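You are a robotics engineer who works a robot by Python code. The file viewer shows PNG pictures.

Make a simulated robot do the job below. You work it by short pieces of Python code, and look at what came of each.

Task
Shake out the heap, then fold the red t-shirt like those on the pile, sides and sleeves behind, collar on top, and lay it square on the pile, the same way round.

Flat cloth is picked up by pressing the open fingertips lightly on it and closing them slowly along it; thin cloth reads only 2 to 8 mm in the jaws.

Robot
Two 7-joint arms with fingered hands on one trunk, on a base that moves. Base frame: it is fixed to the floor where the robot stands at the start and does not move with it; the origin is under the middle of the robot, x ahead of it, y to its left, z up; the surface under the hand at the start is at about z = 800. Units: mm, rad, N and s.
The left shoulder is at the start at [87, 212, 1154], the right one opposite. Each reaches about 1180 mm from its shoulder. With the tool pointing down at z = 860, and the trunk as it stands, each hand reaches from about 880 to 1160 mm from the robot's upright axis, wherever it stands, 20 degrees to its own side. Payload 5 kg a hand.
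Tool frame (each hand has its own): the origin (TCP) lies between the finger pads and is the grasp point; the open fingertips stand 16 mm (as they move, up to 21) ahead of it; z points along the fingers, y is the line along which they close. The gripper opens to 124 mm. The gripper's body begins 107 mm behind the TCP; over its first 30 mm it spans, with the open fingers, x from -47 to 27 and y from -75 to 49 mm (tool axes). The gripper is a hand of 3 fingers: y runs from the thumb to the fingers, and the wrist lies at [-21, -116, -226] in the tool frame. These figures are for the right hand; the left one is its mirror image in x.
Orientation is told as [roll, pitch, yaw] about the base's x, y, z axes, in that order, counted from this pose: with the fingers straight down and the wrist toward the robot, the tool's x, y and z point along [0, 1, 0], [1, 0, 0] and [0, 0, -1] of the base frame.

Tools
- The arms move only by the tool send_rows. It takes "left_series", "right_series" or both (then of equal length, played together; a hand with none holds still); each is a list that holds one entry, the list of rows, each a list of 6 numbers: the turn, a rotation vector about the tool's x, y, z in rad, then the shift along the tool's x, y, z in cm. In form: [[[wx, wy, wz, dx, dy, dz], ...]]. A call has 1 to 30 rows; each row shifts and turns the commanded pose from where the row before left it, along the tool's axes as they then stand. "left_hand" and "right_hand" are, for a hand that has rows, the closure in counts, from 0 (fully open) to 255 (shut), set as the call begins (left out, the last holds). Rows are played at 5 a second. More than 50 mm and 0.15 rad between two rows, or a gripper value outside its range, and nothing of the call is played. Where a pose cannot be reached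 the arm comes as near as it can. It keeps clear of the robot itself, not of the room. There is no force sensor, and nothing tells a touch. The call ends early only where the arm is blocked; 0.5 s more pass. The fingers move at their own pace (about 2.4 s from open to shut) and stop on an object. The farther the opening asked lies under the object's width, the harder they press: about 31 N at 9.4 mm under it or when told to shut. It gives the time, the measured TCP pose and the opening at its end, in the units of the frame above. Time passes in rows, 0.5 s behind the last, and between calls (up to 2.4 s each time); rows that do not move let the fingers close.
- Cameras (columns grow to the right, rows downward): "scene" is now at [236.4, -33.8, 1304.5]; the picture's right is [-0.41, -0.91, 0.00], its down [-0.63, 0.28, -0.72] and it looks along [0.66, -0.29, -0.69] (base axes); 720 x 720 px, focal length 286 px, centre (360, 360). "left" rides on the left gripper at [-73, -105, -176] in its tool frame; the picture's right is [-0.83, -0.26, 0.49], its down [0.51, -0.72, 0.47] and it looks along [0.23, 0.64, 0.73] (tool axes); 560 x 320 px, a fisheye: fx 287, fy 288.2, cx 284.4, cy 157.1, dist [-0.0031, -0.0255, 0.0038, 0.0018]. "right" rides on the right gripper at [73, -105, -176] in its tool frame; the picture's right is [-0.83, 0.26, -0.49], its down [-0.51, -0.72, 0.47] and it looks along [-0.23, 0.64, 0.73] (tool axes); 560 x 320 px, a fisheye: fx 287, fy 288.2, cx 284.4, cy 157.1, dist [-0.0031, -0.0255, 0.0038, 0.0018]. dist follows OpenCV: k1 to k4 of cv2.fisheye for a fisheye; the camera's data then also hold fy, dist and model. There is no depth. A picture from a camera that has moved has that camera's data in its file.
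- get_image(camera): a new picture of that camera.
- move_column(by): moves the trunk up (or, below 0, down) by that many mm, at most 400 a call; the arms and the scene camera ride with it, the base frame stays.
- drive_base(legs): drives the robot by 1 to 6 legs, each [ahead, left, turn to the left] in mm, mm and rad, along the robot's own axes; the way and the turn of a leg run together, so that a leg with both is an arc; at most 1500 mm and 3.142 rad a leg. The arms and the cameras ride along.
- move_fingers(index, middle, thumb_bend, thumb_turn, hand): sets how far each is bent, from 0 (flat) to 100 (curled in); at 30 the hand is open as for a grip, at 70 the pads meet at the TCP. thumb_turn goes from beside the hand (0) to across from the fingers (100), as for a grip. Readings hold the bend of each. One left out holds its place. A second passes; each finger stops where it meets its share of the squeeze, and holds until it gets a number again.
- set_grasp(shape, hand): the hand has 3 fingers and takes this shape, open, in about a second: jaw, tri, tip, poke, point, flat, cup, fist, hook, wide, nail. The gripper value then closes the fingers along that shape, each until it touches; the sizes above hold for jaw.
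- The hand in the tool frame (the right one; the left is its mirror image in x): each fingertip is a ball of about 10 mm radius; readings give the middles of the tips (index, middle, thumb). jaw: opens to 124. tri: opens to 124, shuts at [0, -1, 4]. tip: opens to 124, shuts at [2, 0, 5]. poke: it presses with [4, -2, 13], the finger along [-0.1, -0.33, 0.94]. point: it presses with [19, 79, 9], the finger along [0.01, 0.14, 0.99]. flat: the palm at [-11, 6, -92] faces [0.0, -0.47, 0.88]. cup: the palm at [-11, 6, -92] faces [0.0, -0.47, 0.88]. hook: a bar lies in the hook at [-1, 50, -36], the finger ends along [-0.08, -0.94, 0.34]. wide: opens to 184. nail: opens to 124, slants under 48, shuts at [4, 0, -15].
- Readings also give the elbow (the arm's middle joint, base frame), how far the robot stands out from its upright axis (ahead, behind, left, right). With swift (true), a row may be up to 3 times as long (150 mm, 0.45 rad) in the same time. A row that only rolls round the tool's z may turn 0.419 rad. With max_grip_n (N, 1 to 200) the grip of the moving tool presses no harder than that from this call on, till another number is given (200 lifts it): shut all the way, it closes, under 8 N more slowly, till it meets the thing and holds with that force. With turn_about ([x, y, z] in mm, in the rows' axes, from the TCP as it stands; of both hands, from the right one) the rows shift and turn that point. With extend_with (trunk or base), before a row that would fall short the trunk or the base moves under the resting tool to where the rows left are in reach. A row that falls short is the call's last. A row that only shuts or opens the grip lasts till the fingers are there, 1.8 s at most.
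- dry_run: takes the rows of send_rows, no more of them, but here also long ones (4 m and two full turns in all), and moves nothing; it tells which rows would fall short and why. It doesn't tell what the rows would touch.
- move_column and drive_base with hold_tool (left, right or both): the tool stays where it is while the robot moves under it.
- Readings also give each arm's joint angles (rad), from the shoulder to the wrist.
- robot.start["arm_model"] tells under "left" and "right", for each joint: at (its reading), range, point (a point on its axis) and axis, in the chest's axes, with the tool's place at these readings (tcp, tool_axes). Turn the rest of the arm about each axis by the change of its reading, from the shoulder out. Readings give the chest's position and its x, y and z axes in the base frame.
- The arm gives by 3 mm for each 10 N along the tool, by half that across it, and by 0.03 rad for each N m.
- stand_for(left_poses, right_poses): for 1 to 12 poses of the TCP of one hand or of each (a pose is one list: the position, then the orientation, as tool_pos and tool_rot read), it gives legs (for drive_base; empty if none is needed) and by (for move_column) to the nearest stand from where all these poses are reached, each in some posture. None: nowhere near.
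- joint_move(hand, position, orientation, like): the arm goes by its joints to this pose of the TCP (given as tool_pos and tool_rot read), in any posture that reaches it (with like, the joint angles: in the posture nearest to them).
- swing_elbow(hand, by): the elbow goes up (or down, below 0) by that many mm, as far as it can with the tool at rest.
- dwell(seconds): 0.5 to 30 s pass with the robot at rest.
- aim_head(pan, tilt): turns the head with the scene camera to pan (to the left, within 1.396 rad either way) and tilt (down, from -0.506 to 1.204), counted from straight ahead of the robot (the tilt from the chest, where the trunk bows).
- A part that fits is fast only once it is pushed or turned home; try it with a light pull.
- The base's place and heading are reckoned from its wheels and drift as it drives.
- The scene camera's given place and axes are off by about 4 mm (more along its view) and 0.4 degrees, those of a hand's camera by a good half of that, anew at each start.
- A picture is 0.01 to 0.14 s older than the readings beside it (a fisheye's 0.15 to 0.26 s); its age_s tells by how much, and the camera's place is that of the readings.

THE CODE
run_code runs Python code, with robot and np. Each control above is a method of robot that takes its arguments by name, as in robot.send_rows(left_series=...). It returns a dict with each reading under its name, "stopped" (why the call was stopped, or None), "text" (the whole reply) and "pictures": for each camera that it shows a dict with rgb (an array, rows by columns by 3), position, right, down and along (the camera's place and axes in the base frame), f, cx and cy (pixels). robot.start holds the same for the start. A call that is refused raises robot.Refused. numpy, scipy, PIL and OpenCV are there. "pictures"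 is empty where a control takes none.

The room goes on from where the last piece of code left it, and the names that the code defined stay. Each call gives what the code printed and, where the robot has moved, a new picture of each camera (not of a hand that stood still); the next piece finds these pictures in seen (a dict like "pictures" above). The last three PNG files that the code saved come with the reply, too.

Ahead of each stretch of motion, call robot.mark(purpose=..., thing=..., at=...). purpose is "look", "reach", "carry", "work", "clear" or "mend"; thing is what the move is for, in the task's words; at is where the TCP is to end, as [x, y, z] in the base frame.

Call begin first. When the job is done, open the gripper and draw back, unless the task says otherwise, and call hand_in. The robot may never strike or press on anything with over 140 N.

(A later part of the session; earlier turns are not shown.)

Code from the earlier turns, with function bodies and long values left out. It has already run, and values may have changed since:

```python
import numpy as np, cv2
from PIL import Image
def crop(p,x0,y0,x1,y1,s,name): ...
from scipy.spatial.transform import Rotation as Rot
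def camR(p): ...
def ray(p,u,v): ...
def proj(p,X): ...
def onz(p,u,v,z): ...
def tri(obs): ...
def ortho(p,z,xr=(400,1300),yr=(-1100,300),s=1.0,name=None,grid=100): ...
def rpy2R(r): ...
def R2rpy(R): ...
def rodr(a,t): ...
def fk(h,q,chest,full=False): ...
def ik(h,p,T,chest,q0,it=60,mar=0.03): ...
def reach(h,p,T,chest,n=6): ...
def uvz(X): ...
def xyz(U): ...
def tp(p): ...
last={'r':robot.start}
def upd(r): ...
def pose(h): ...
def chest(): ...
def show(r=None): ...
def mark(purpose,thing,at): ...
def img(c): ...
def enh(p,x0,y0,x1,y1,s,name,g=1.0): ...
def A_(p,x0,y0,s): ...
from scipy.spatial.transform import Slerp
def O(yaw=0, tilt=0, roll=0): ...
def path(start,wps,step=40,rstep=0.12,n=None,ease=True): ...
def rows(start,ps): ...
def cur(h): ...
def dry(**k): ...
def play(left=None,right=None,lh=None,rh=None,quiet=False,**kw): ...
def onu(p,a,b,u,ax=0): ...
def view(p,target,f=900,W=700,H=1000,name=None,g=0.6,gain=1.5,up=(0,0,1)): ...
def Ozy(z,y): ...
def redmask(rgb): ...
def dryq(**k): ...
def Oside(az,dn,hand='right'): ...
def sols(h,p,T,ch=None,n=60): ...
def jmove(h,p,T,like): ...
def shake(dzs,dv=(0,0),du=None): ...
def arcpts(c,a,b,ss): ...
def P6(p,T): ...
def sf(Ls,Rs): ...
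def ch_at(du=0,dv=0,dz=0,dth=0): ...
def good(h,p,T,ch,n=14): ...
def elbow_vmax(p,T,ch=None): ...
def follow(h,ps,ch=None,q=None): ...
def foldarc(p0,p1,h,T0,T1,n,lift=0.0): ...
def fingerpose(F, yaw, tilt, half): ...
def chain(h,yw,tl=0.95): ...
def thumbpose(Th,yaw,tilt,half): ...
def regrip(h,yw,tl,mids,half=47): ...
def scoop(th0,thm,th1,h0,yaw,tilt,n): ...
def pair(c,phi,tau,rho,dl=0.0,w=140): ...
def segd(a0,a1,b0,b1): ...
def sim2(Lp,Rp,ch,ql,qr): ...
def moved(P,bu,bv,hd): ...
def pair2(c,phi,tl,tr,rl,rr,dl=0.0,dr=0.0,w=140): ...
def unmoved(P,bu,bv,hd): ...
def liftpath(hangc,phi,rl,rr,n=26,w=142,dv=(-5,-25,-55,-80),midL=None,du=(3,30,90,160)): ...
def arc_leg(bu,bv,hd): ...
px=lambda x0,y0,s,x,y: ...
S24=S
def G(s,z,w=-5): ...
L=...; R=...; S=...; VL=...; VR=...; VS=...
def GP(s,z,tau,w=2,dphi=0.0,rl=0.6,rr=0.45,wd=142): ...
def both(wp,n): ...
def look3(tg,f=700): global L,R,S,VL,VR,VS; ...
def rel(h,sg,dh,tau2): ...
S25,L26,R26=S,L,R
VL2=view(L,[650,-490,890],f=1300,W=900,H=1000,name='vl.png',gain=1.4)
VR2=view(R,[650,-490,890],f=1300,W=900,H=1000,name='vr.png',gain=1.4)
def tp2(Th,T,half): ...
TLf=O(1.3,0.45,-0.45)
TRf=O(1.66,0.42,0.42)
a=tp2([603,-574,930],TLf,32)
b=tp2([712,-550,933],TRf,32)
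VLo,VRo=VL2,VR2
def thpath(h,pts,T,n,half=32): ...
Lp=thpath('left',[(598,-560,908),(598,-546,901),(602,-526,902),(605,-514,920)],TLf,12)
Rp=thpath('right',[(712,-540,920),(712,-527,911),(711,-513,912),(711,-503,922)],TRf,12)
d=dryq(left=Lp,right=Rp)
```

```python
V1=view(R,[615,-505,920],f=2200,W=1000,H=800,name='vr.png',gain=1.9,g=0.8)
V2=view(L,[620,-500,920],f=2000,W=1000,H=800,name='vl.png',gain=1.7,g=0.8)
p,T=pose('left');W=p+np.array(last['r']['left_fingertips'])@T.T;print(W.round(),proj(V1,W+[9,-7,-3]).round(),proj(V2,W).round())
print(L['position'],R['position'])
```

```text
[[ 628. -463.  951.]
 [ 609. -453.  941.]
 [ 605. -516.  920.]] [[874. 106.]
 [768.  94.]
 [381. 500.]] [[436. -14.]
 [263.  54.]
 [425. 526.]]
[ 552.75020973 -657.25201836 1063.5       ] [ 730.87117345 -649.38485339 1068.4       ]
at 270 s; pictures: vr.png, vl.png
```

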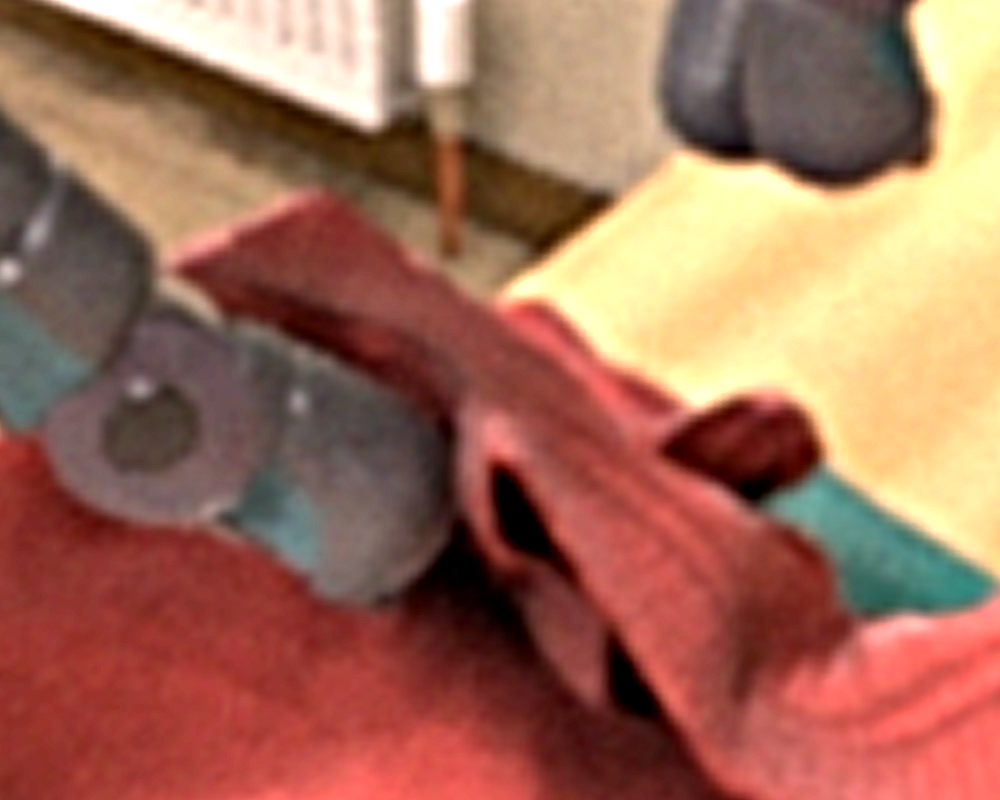

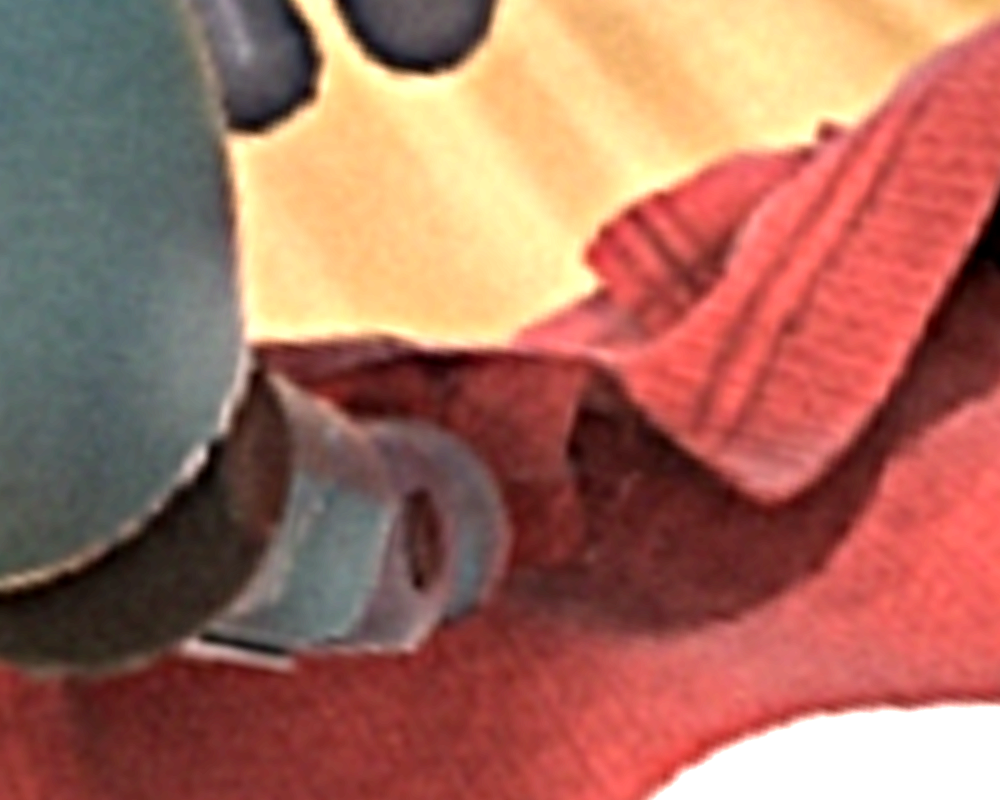

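```python
def closeat(h,th0,th1,T,h0=32,n=5):
    return [tp2(np.array(th0)+(np.array(th1)-np.array(th0))*k/n,T,h0+(10.5-h0)*k/n) for k in range(1,n+1)]
Lp=closeat('left',(605,-514,920),(606,-510,919),TLf);Rp=closeat('right',(711,-503,922),(711,-498,925),TRf)
Lp+=[Lp[-1]]*2;Rp+=[Rp[-1]]*2
mark('work','collar of the red t-shirt',[695,-423,903])
r=play(left=Lp,right=Rp,lh=255,rh=255,quiet=True)
TL2=O(1.5,-0.55,-0.52);TR2=O(1.62,-0.55,0.47)
def arc2(h,p1,T1,rise,n):
    p0,T0=cur(h);sl=Slerp([0,1],Rot.from_matrix([T0,T1]));p1=np.array(p1,float)
    s=np.arange(1,n+1)/n;s=s-0.4*np.sin(2*np.pi*s)/(2*np.pi)
    return [(p0+(p1-p0)*a+[0,0,rise*np.sin(np.pi*a)],sl(min(a,1)).as_matrix()) for a in s]
Lp=arc2('left',(591,-436,905),TL2,17,13);Rp=arc2('right',(696,-427,903),TR2,14,13)
d=dryq(left=Lp,right=Rp);print(d)
if 'every row' in d:
    r=play(left=Lp,right=Rp);look3([650,-490,895],f=900)
```

```text
every row is in reach
t 275.3 stopped None base [-127.2, -1079.0, 0.82] trunk [-488.0, 76.0]
left [ 591.4 -436.7  906. ] [-0.52   0.546  1.501] w 0.0 elbow [  49. -550. 1013.] q [1.232, 0.3, -0.867, 1.506, 0.796, -1.44, 1.574]
right [ 695.9 -427.3  904.2] [0.471 0.544 1.623] w 0.0 elbow [ 706. -829. 1259.] q [1.883, 0.433, -1.948, 0.792, 2.248, -1.218, -0.112]
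at 275 s; pictures: scene, right, left, vl.png, vr.png, s.png
```

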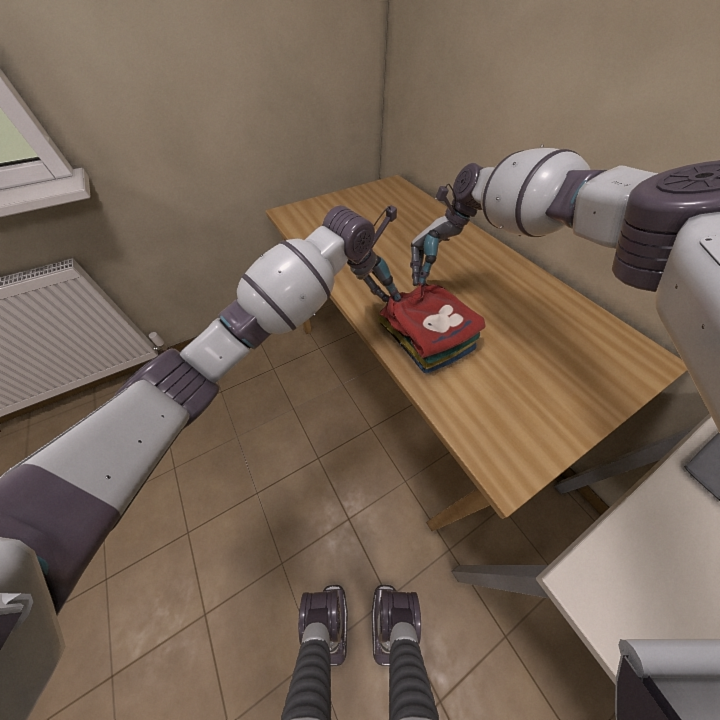

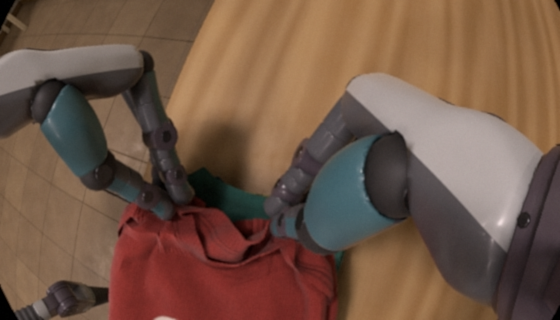

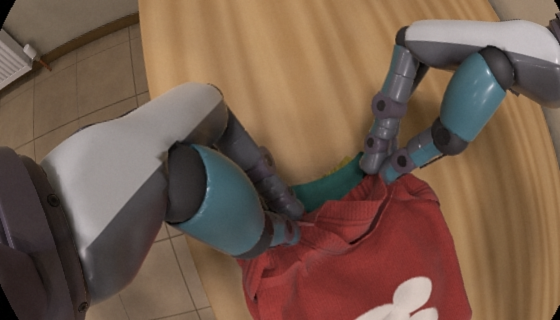

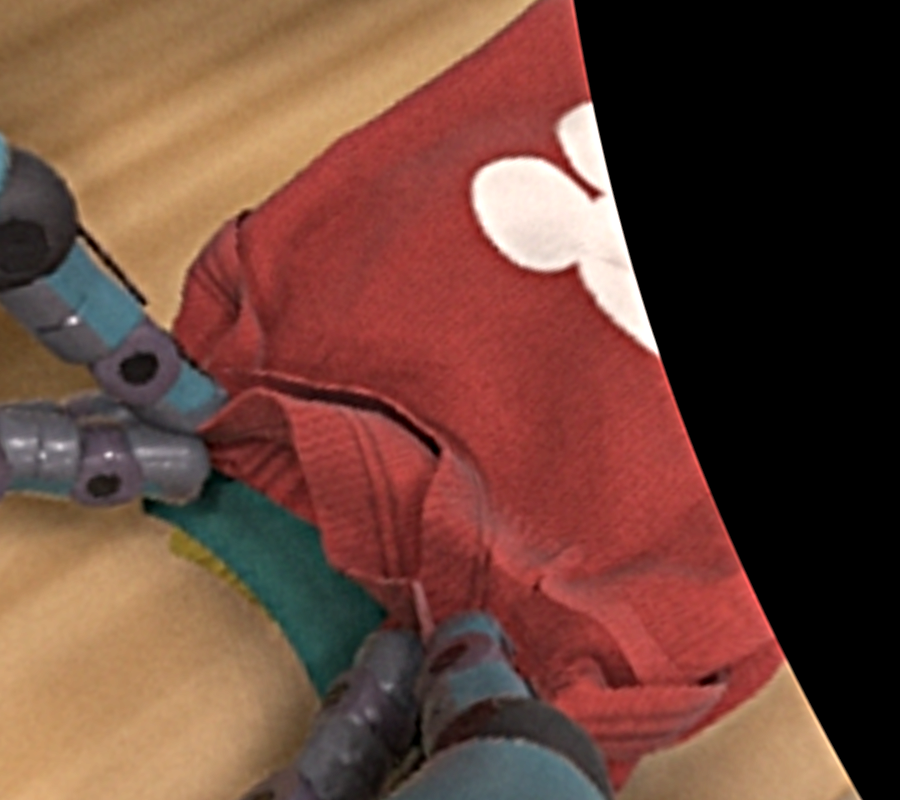

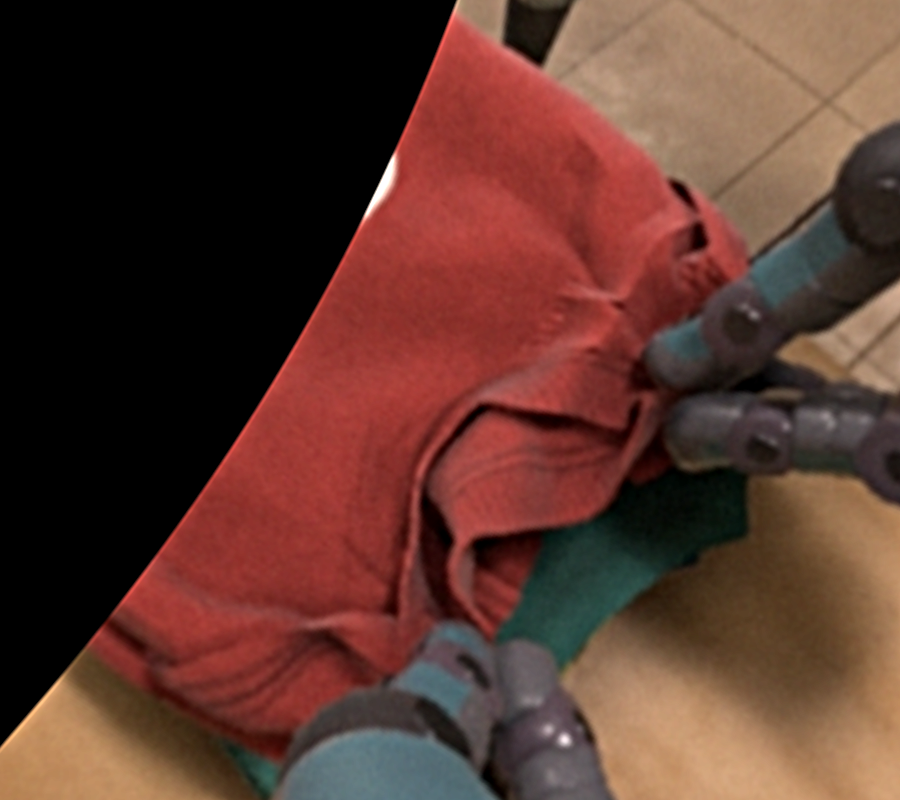

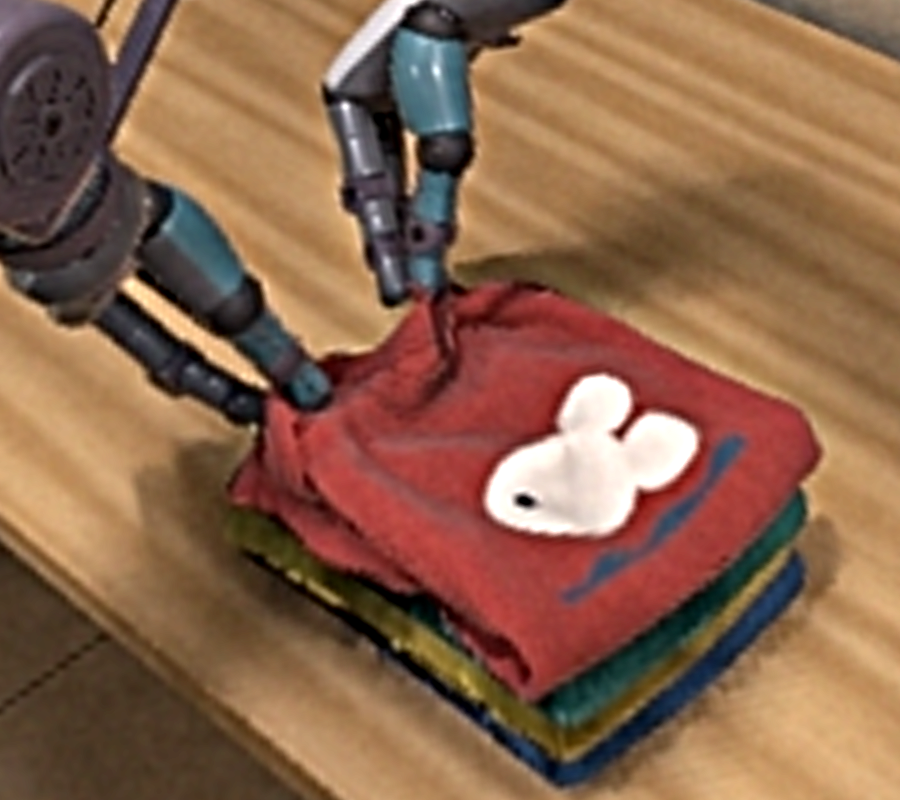

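```python
a=ortho(L,890,(500,800),(-680,-380),s=2.2,grid=50);b=ortho(R,890,(500,800),(-680,-380),s=2.2,grid=50)
c=ortho(S,890,(500,800),(-680,-380),s=2.2,grid=50);d=ortho(S25,890,(500,800),(-680,-380),s=2.2,grid=50)
Image.fromarray(np.clip(np.vstack([np.hstack([a,b]),np.hstack([c,d])])*1.35,0,255).astype(np.uint8)).save('o.png')
print(last['r']['robot x, y, heading'])
```

```text
[-127.2, -1079.0, 0.82]
at 275 s; pictures: o.png
```

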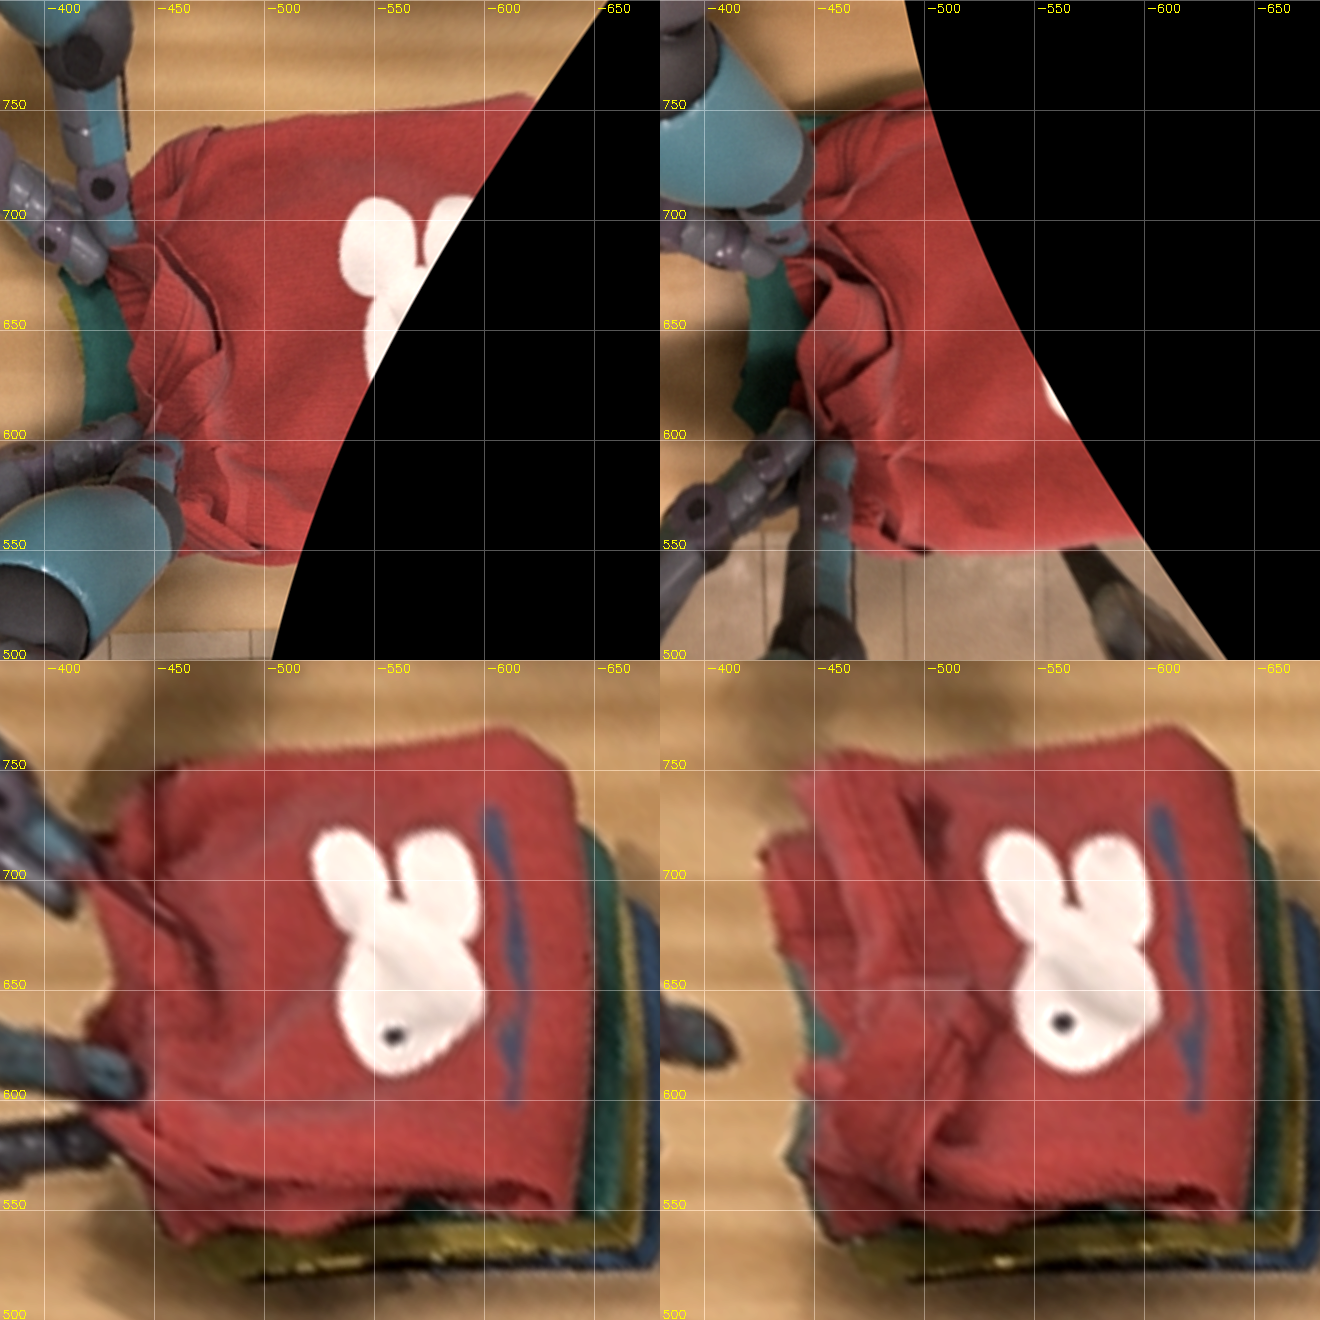

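```python
Lp=path(cur('left'),[(np.array([586,-435,901.]),TL2)],n=3);Rp=path(cur('right'),[(np.array([706,-426,899.]),TR2)],n=3)
r=play(left=Lp,right=Rp,quiet=True)
def leave(h,T3,du):
    p,T=cur(h);ps=[(p+[0,1.5*k,1.0*k],T) for k in (1,2,3)]
    ps+=path(ps[-1],[(p+[0,24,6],T),(p+[du*0.4,38,25],T),(p+[du,30,75],T3)],n=9,step=20)
    return ps
Lp=leave('left',O(1.5,-0.3,-0.5),-15);Rp=leave('right',O(1.62,-0.3,0.45),15)
d=dryq(left=Lp,right=Rp);print(d)
if 'every row' in d:
    mark('clear','collar of the red t-shirt',Rp[-1][0])
    r=play(left=Lp,right=Rp,lh=185,rh=185);look3([650,-490,885],f=1000)
    a=ortho(L,885,(500,800),(-680,-380),s=2.2,grid=50);b=ortho(R,885,(500,800),(-680,-380),s=2.2,grid=50)
```

```text
every row is in reach
t 282.4 stopped None base [-127.2, -1078.9, 0.822] trunk [-488.0, 76.0]
left [ 571.7 -406.   977.4] [-0.502  0.298  1.496] w 35.5 elbow [  29. -525. 1044.] q [1.302, 0.365, -0.897, 1.649, 0.66, -1.478, 1.581]
right [ 721.2 -395.7  974. ] [0.449 0.302 1.62 ] w 35.5 elbow [ 732. -862. 1289.] q [1.946, 0.527, -1.874, 0.894, 2.257, -1.082, -0.185]
at 282 s; pictures: scene, right, left, vl.png, vr.png, s.png
```

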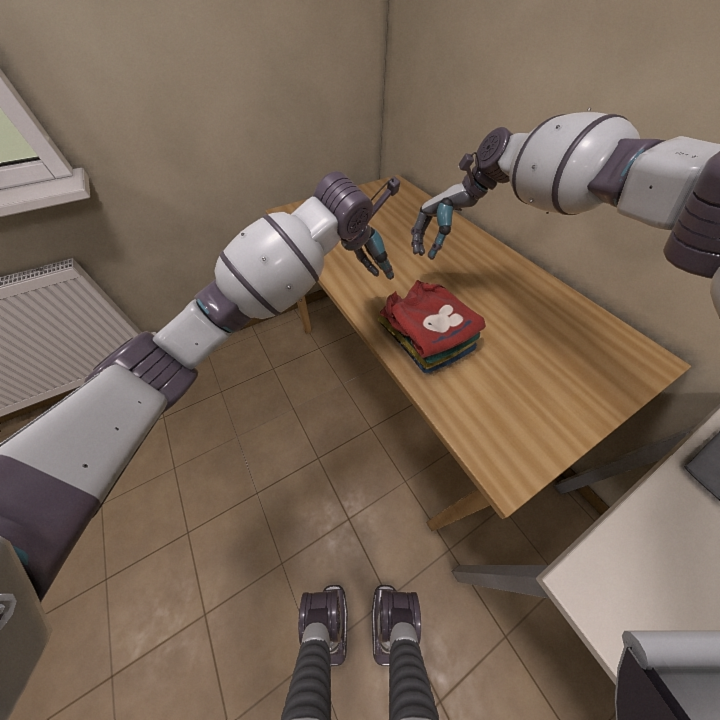

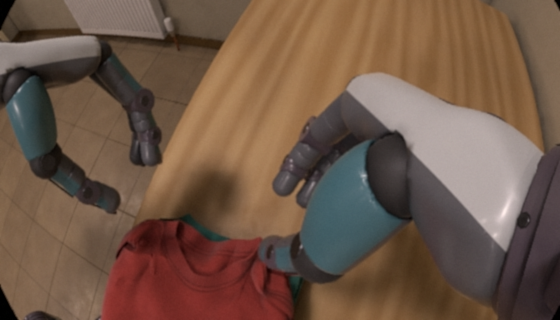

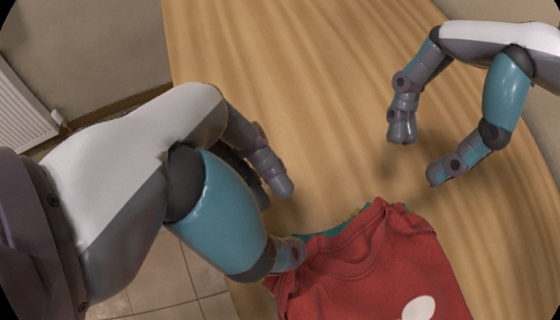

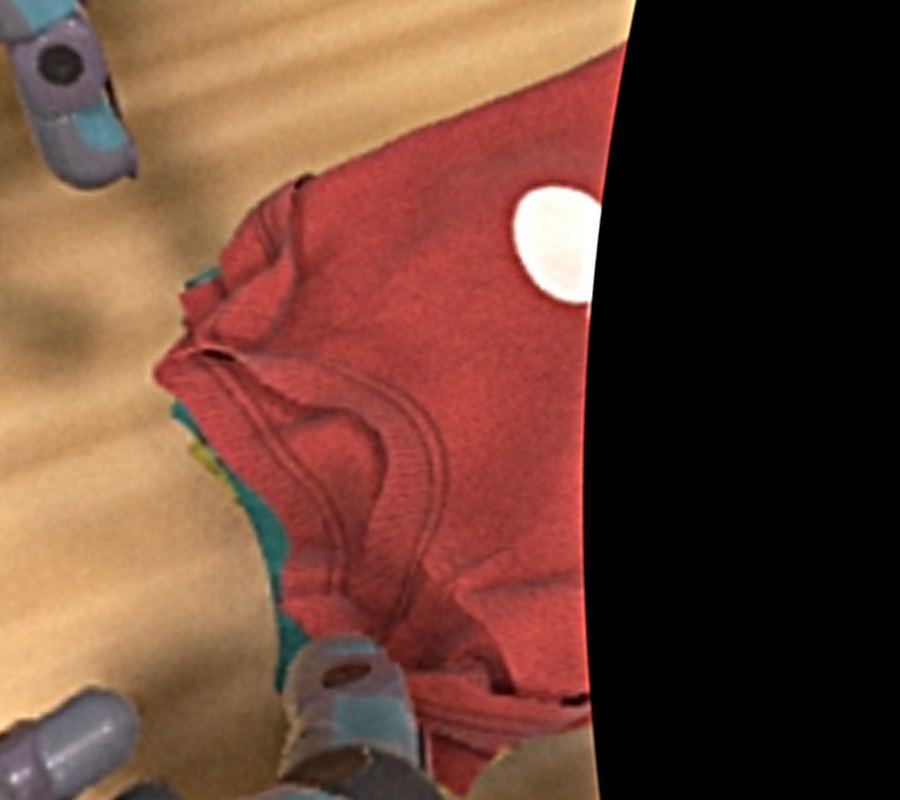

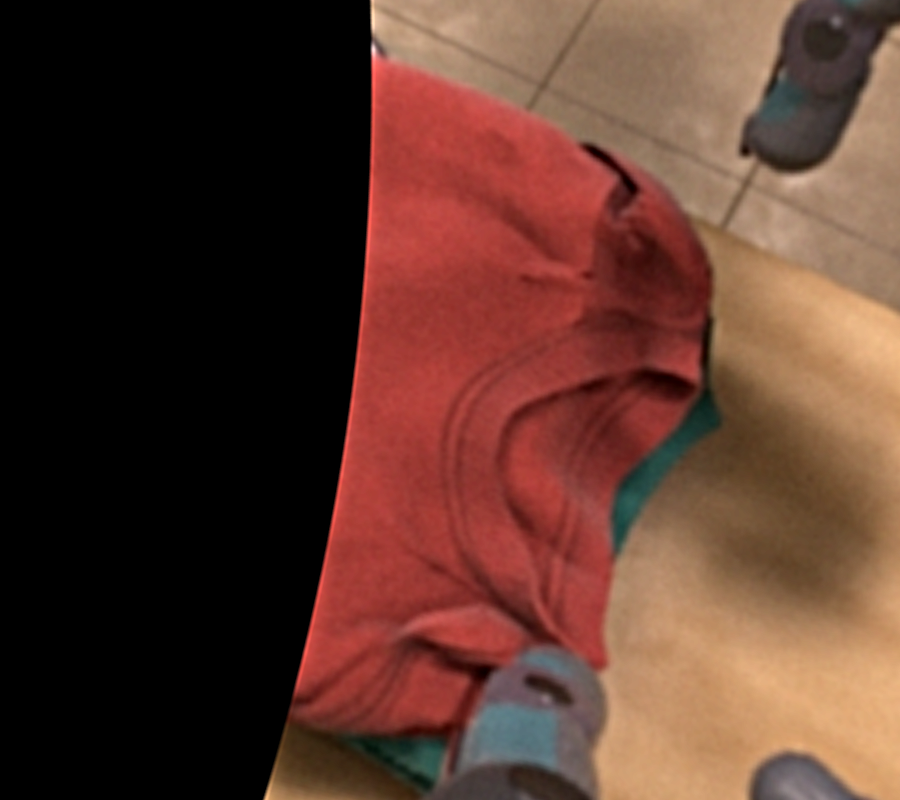

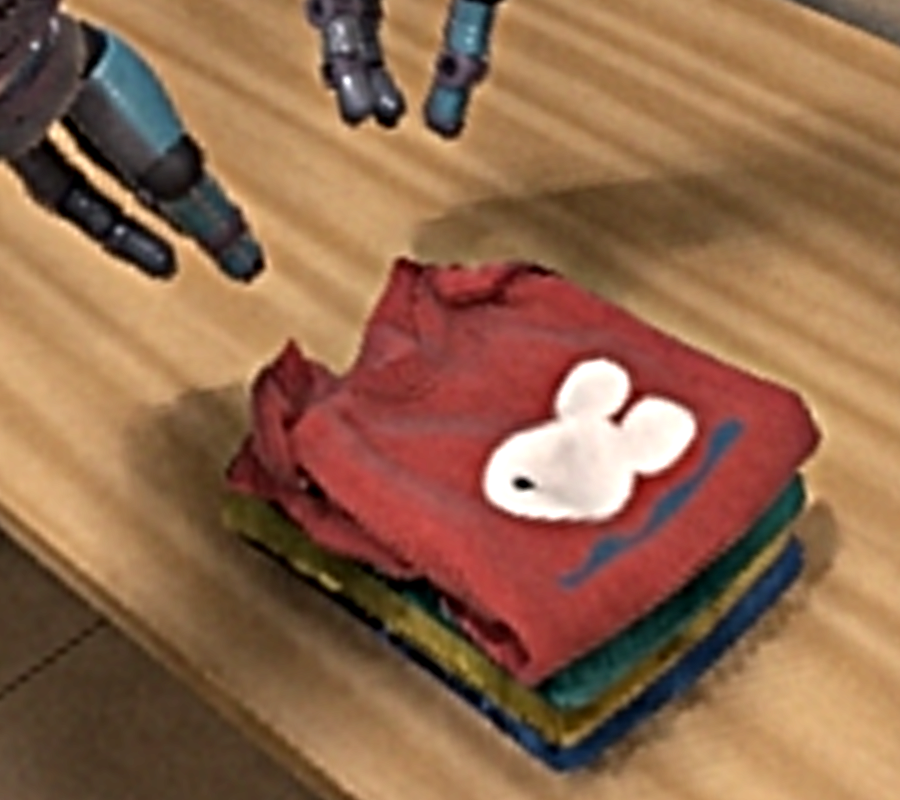

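```python
print('far tip',tri([(VL,156,373),(VR,604,664)]),tri([(VS,401,259),(VL,156,373)]))
print('near tip',tri([(VS,292,341),(VR,698,385)]))
print('neck low',tri([(VL,386,458),(VR,498,460)]))
print('near shoulder corner',tri([(VL,587,703),(VR,586,147)]))
print('far shoulder corner',tri([(VL,308,178),(VR,294,708)]))
print('far ridge',tri([(VL,290,288),(VR,395,635)]))
print('near crease',tri([(VL,455,580),(VR,590,278)]))
a=ortho(L,888,(500,800),(-680,-380),s=2.2,grid=50);b=ortho(R,888,(500,800),(-680,-380),s=2.2,grid=50)
c=ortho(S,885,(500,800),(-680,-380),s=2.2,grid=50);d=ortho(S24,858,(500,800),(-680,-380),s=2.2,grid=50)
Image.fromarray(np.clip(np.vstack([np.hstack([a,b]),np.hstack([c,d])])*1.35,0,255).astype(np.uint8)).save('o.png')
```

```text
far tip (array([ 695.5, -406.6,  882.5]), [np.float64(2.9), np.float64(2.9)]) (array([ 690.5, -408.4,  902.3]), [np.float64(4.6), np.float64(4.6)])
near tip (array([ 611.5, -423.6,  905.2]), [np.float64(3.1), np.float64(3.1)])
neck low (array([ 650.2, -468. ,  849.5]), [np.float64(2.4), np.float64(2.4)])
near shoulder corner (array([ 548. , -494.6,  885.9]), [np.float64(2.3), np.float64(2.3)])
far shoulder corner (array([ 753.3, -478.4,  874.2]), [np.float64(3.4), np.float64(3.4)])
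far ridge (array([ 718.9, -461.5,  865. ]), [np.float64(6.6), np.float64(6.6)])
near crease (array([ 594.1, -470.4,  893.5]), [np.float64(1.0), np.float64(1.0)])
at 282 s; pictures: o.png
```

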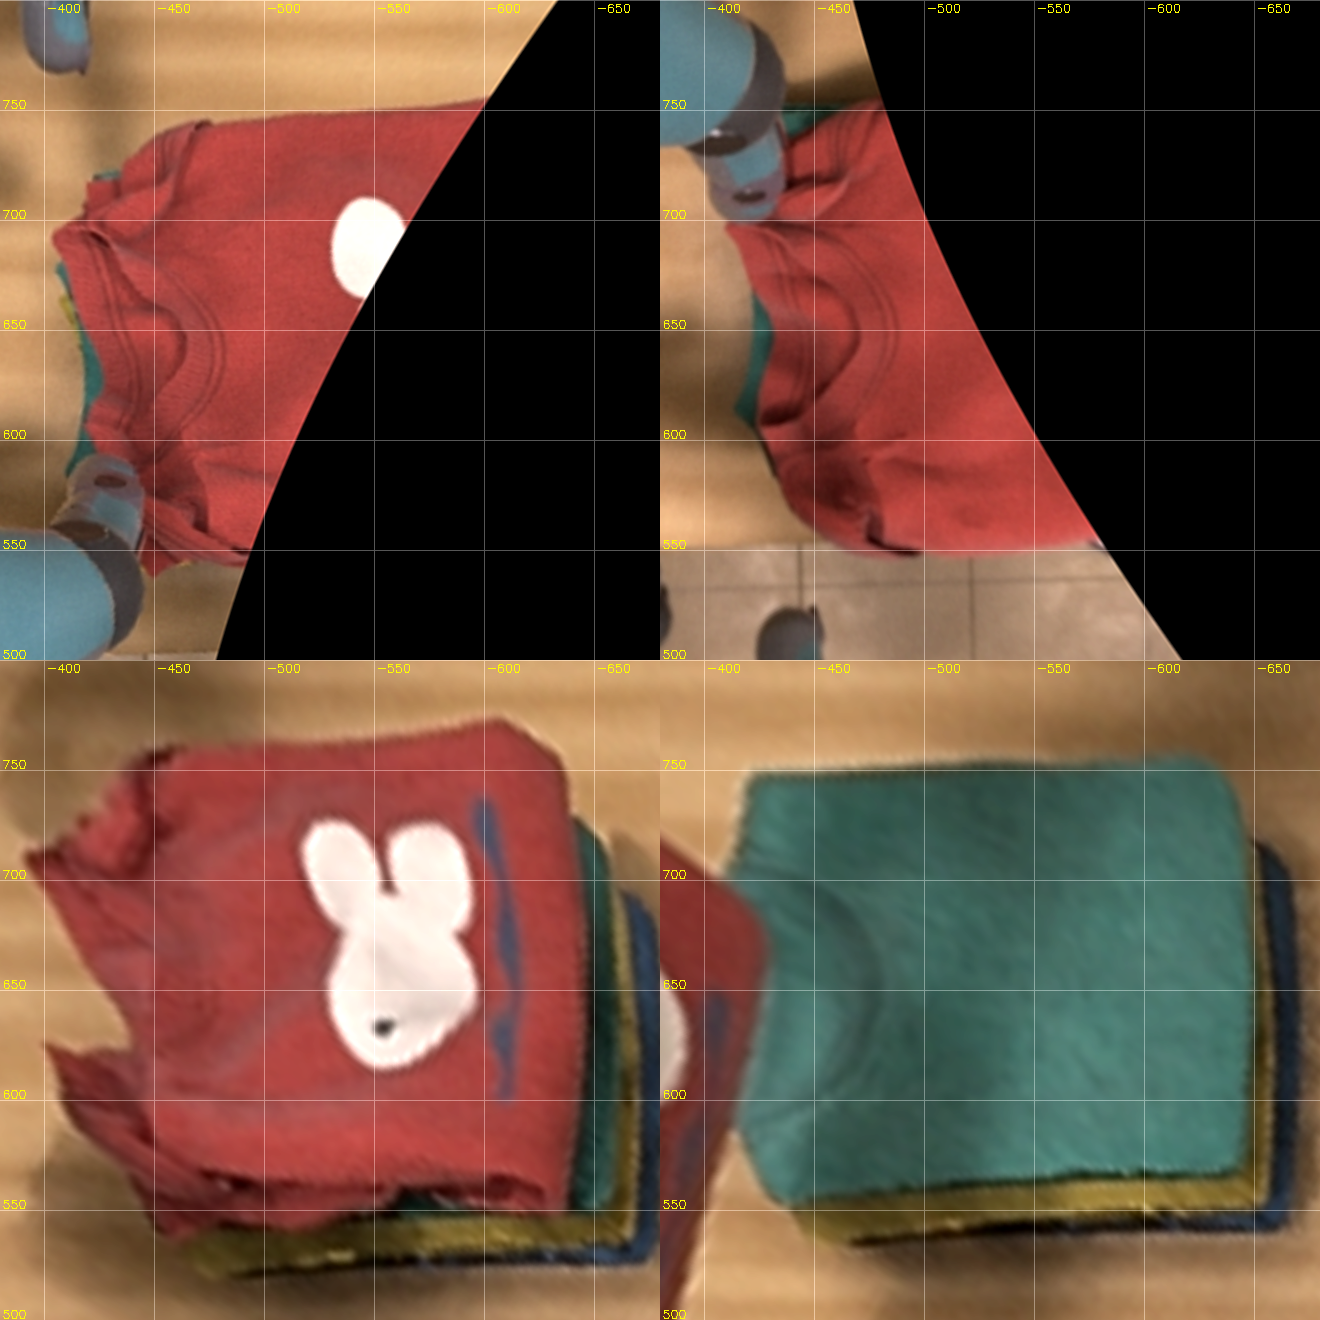

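```python
def fp(F,T): return np.array(F,float)-T@[0,11,5],T
TLs=O(1.5,-0.25,-0.42);TRs=O(1.62,-0.25,0.42)
def stroke(h,pts,T):
    return path(cur(h),[fp(pts[0],T),fp(pts[1],T)],n=7,step=25)+path(fp(pts[1],T),[fp(p,T) for p in pts[2:-1]],n=7,step=8)+path(fp(pts[-2],T),[fp(pts[-1],T)],n=4)
Lp=stroke('left',[(590,-480,925),(588,-478,894),(574,-458,889),(562,-440,886),(552,-430,945)],TLs)
Rp=stroke('right',[(712,-476,925),(713,-474,892),(724,-454,887),(733,-438,884),(745,-428,945)],TRs)
o=sim2(Lp,Rp,chest(),np.array(last['r']['left_joint angles']),np.array(last['r']['right_joint angles']));print('cam',min(x['cam'] for x in o))
d=dryq(left=Lp,right=Rp);print(d)
if 'every row' in d:
    mark('work','shoulders of the red t-shirt',Rp[-5][0])
    r=play(left=Lp,right=Rp,lh=248,rh=248);look3([650,-490,885],f=1000)
```

```text
cam 144.34423214463823
every row is in reach
t 286.5 stopped None base [-127.2, -1079.0, 0.822] trunk [-488.0, 76.0]
left [ 549.5 -440.5  952.4] [-0.417  0.25   1.499] w 3.3 elbow [  13. -527. 1037.] q [1.281, 0.396, -0.967, 1.745, 0.602, -1.538, 1.618]
right [ 747.6 -437.7  951.8] [0.424 0.251 1.622] w 3.3 elbow [ 763. -911. 1284.] q [1.932, 0.646, -1.88, 1.025, 2.234, -0.995, -0.227]
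at 286 s; pictures: scene, right, left, vl.png, vr.png, s.png
```

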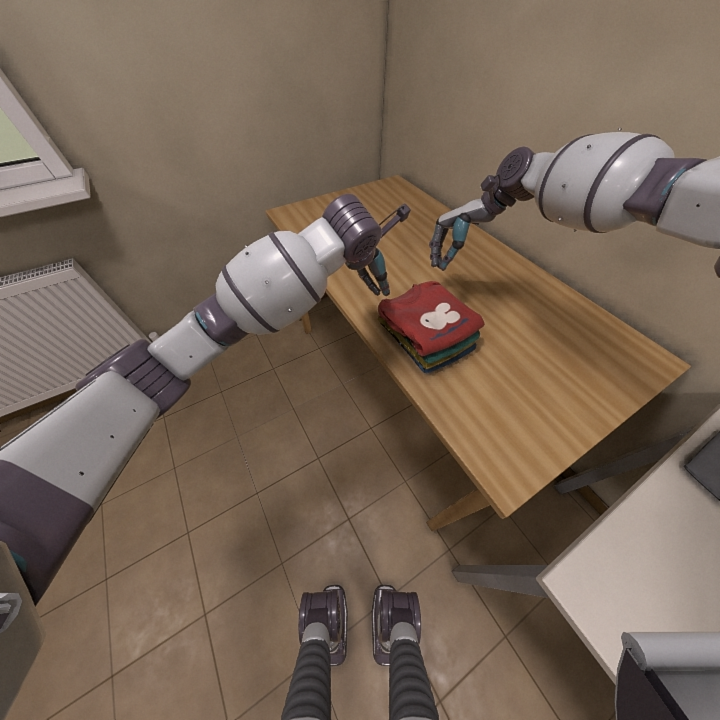

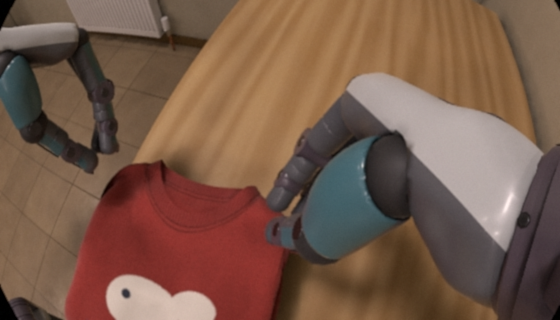

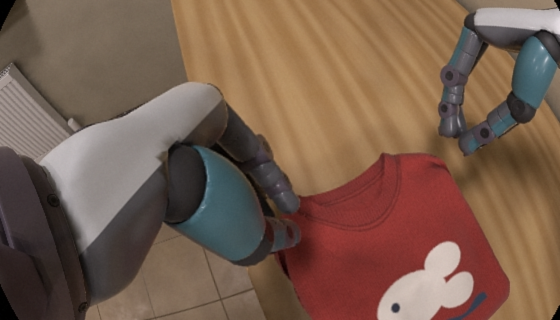

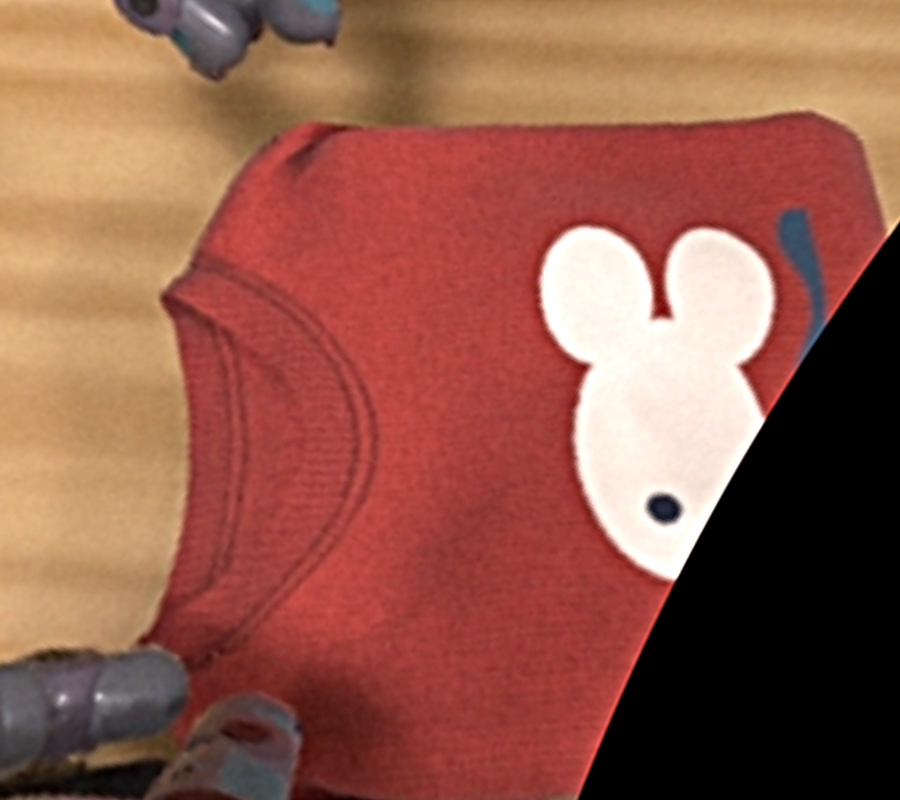

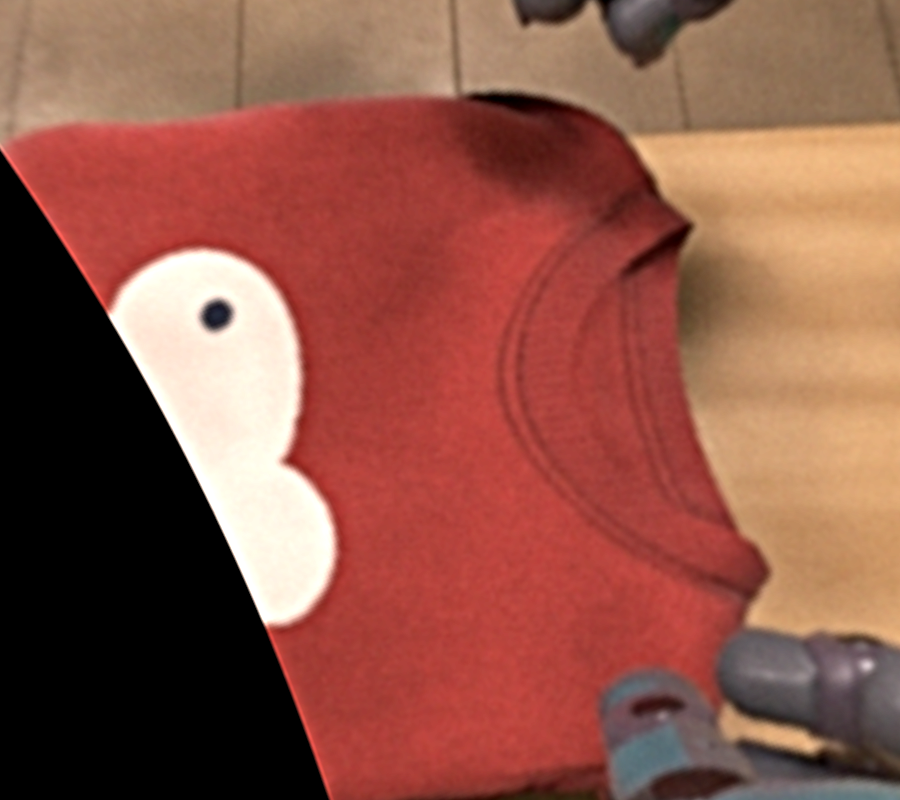

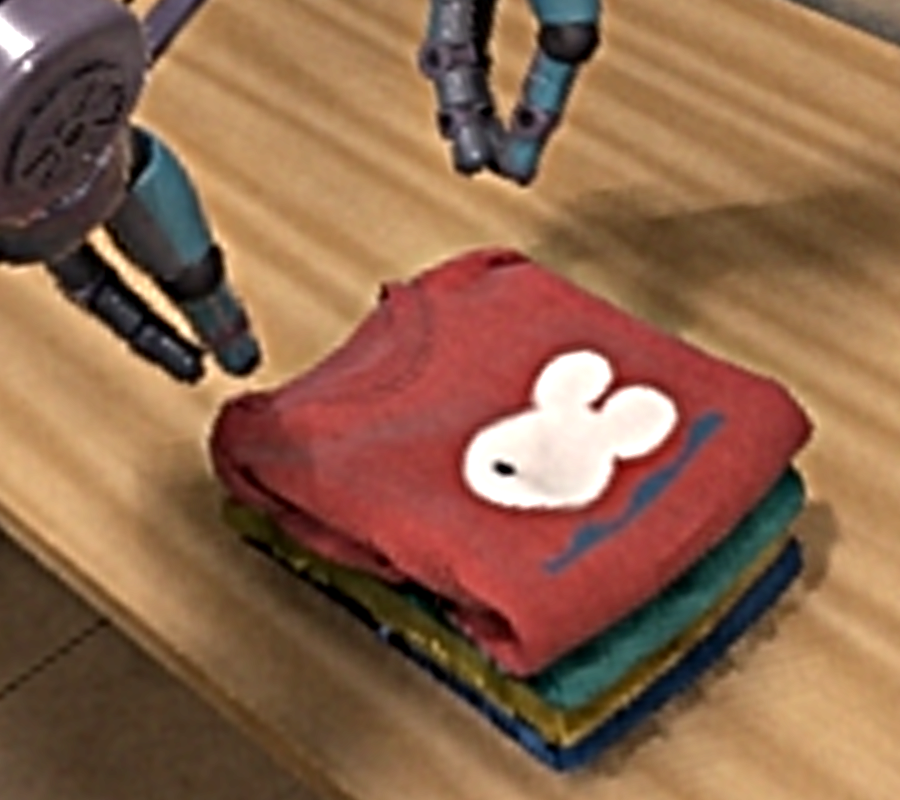

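```python
for nm,ob in [('eye',[(VL,664,508),(VR,217,314),(VS,503,468)]),('junction',[(VL,588,364),(VR,283,461),(VS,539,411)]),('far tip',[(VL,163,297),(VR,769,573),(VS,383,287)]),('near tip',[(VL,140,641),(VR,692,226)]),('neck',[(VL,376,435),(VR,500,375)]),('notch',[(VL,662,319),(VS,597,410)]),('wave',[(VL,793,211),(VS,718,416)]),('far fold top',[(VL,812,113),(VS,778,381)]),('far fold',[(VL,860,140),(VS,811,425)]),('far shoulder',[(VL,358,127),(VS,528,257)])]:
    print(nm,tri(ob)[0],[float(x) for x in tri(ob)[1]], tri(ob[:2])[0])
a=ortho(L,888,(500,800),(-680,-360),s=2.2,grid=50);b=ortho(R,888,(500,800),(-680,-360),s=2.2,grid=50)
c=ortho(S,888,(500,800),(-680,-360),s=2.2,grid=50);d=ortho(S24,858,(500,800),(-680,-360),s=2.2,grid=50)
Image.fromarray(np.clip(np.vstack([np.hstack([a,b]),np.hstack([c,d])])*1.35,0,255).astype(np.uint8)).save('o.png')
V0=view(S24,[650,-540,860],f=2200,W=900,H=800,gain=1.4);V1=view(S,[650,-540,860],f=2200,W=900,H=800,gain=1.4)
Image.fromarray(np.hstack([V0['rgb'],V1['rgb']])).save('cmp.png')
```

```text
eye [ 621.9 -553.1  897.1] [5.7, 6.0, 3.7] [ 620.3 -556.8  885.1]
junction [ 666.7 -533.5  890.7] [5.6, 5.1, 3.3] [ 666.2 -535.6  880.6]
far tip [ 696.4 -392.8  866.8] [6.8, 5.3, 5.8] [ 696.9 -389.2  850.3]
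near tip [ 578.  -402.9  860.2] [1.6, 1.6] [ 578.  -402.9  860.2]
neck [ 639.8 -471.4  879.3] [3.1, 3.1] [ 639.8 -471.4  879.3]
notch [ 679.3 -553.6  896.8] [4.7, 4.7] [ 679.3 -553.6  896.8]
wave [ 720.  -595.8  893.8] [3.9, 3.9] [ 720.  -595.8  893.8]
far fold top [ 756.  -603.5  897.2] [4.4, 4.4] [ 756.  -603.5  897.2]
far fold [ 757.2 -624.9  881.8] [4.0, 4.0] [ 757.2 -624.9  881.8]
far shoulder [ 735.9 -457.8  905.2] [3.6, 3.6] [ 735.9 -457.8  905.2]
at 286 s; pictures: o.png, cmp.png
```

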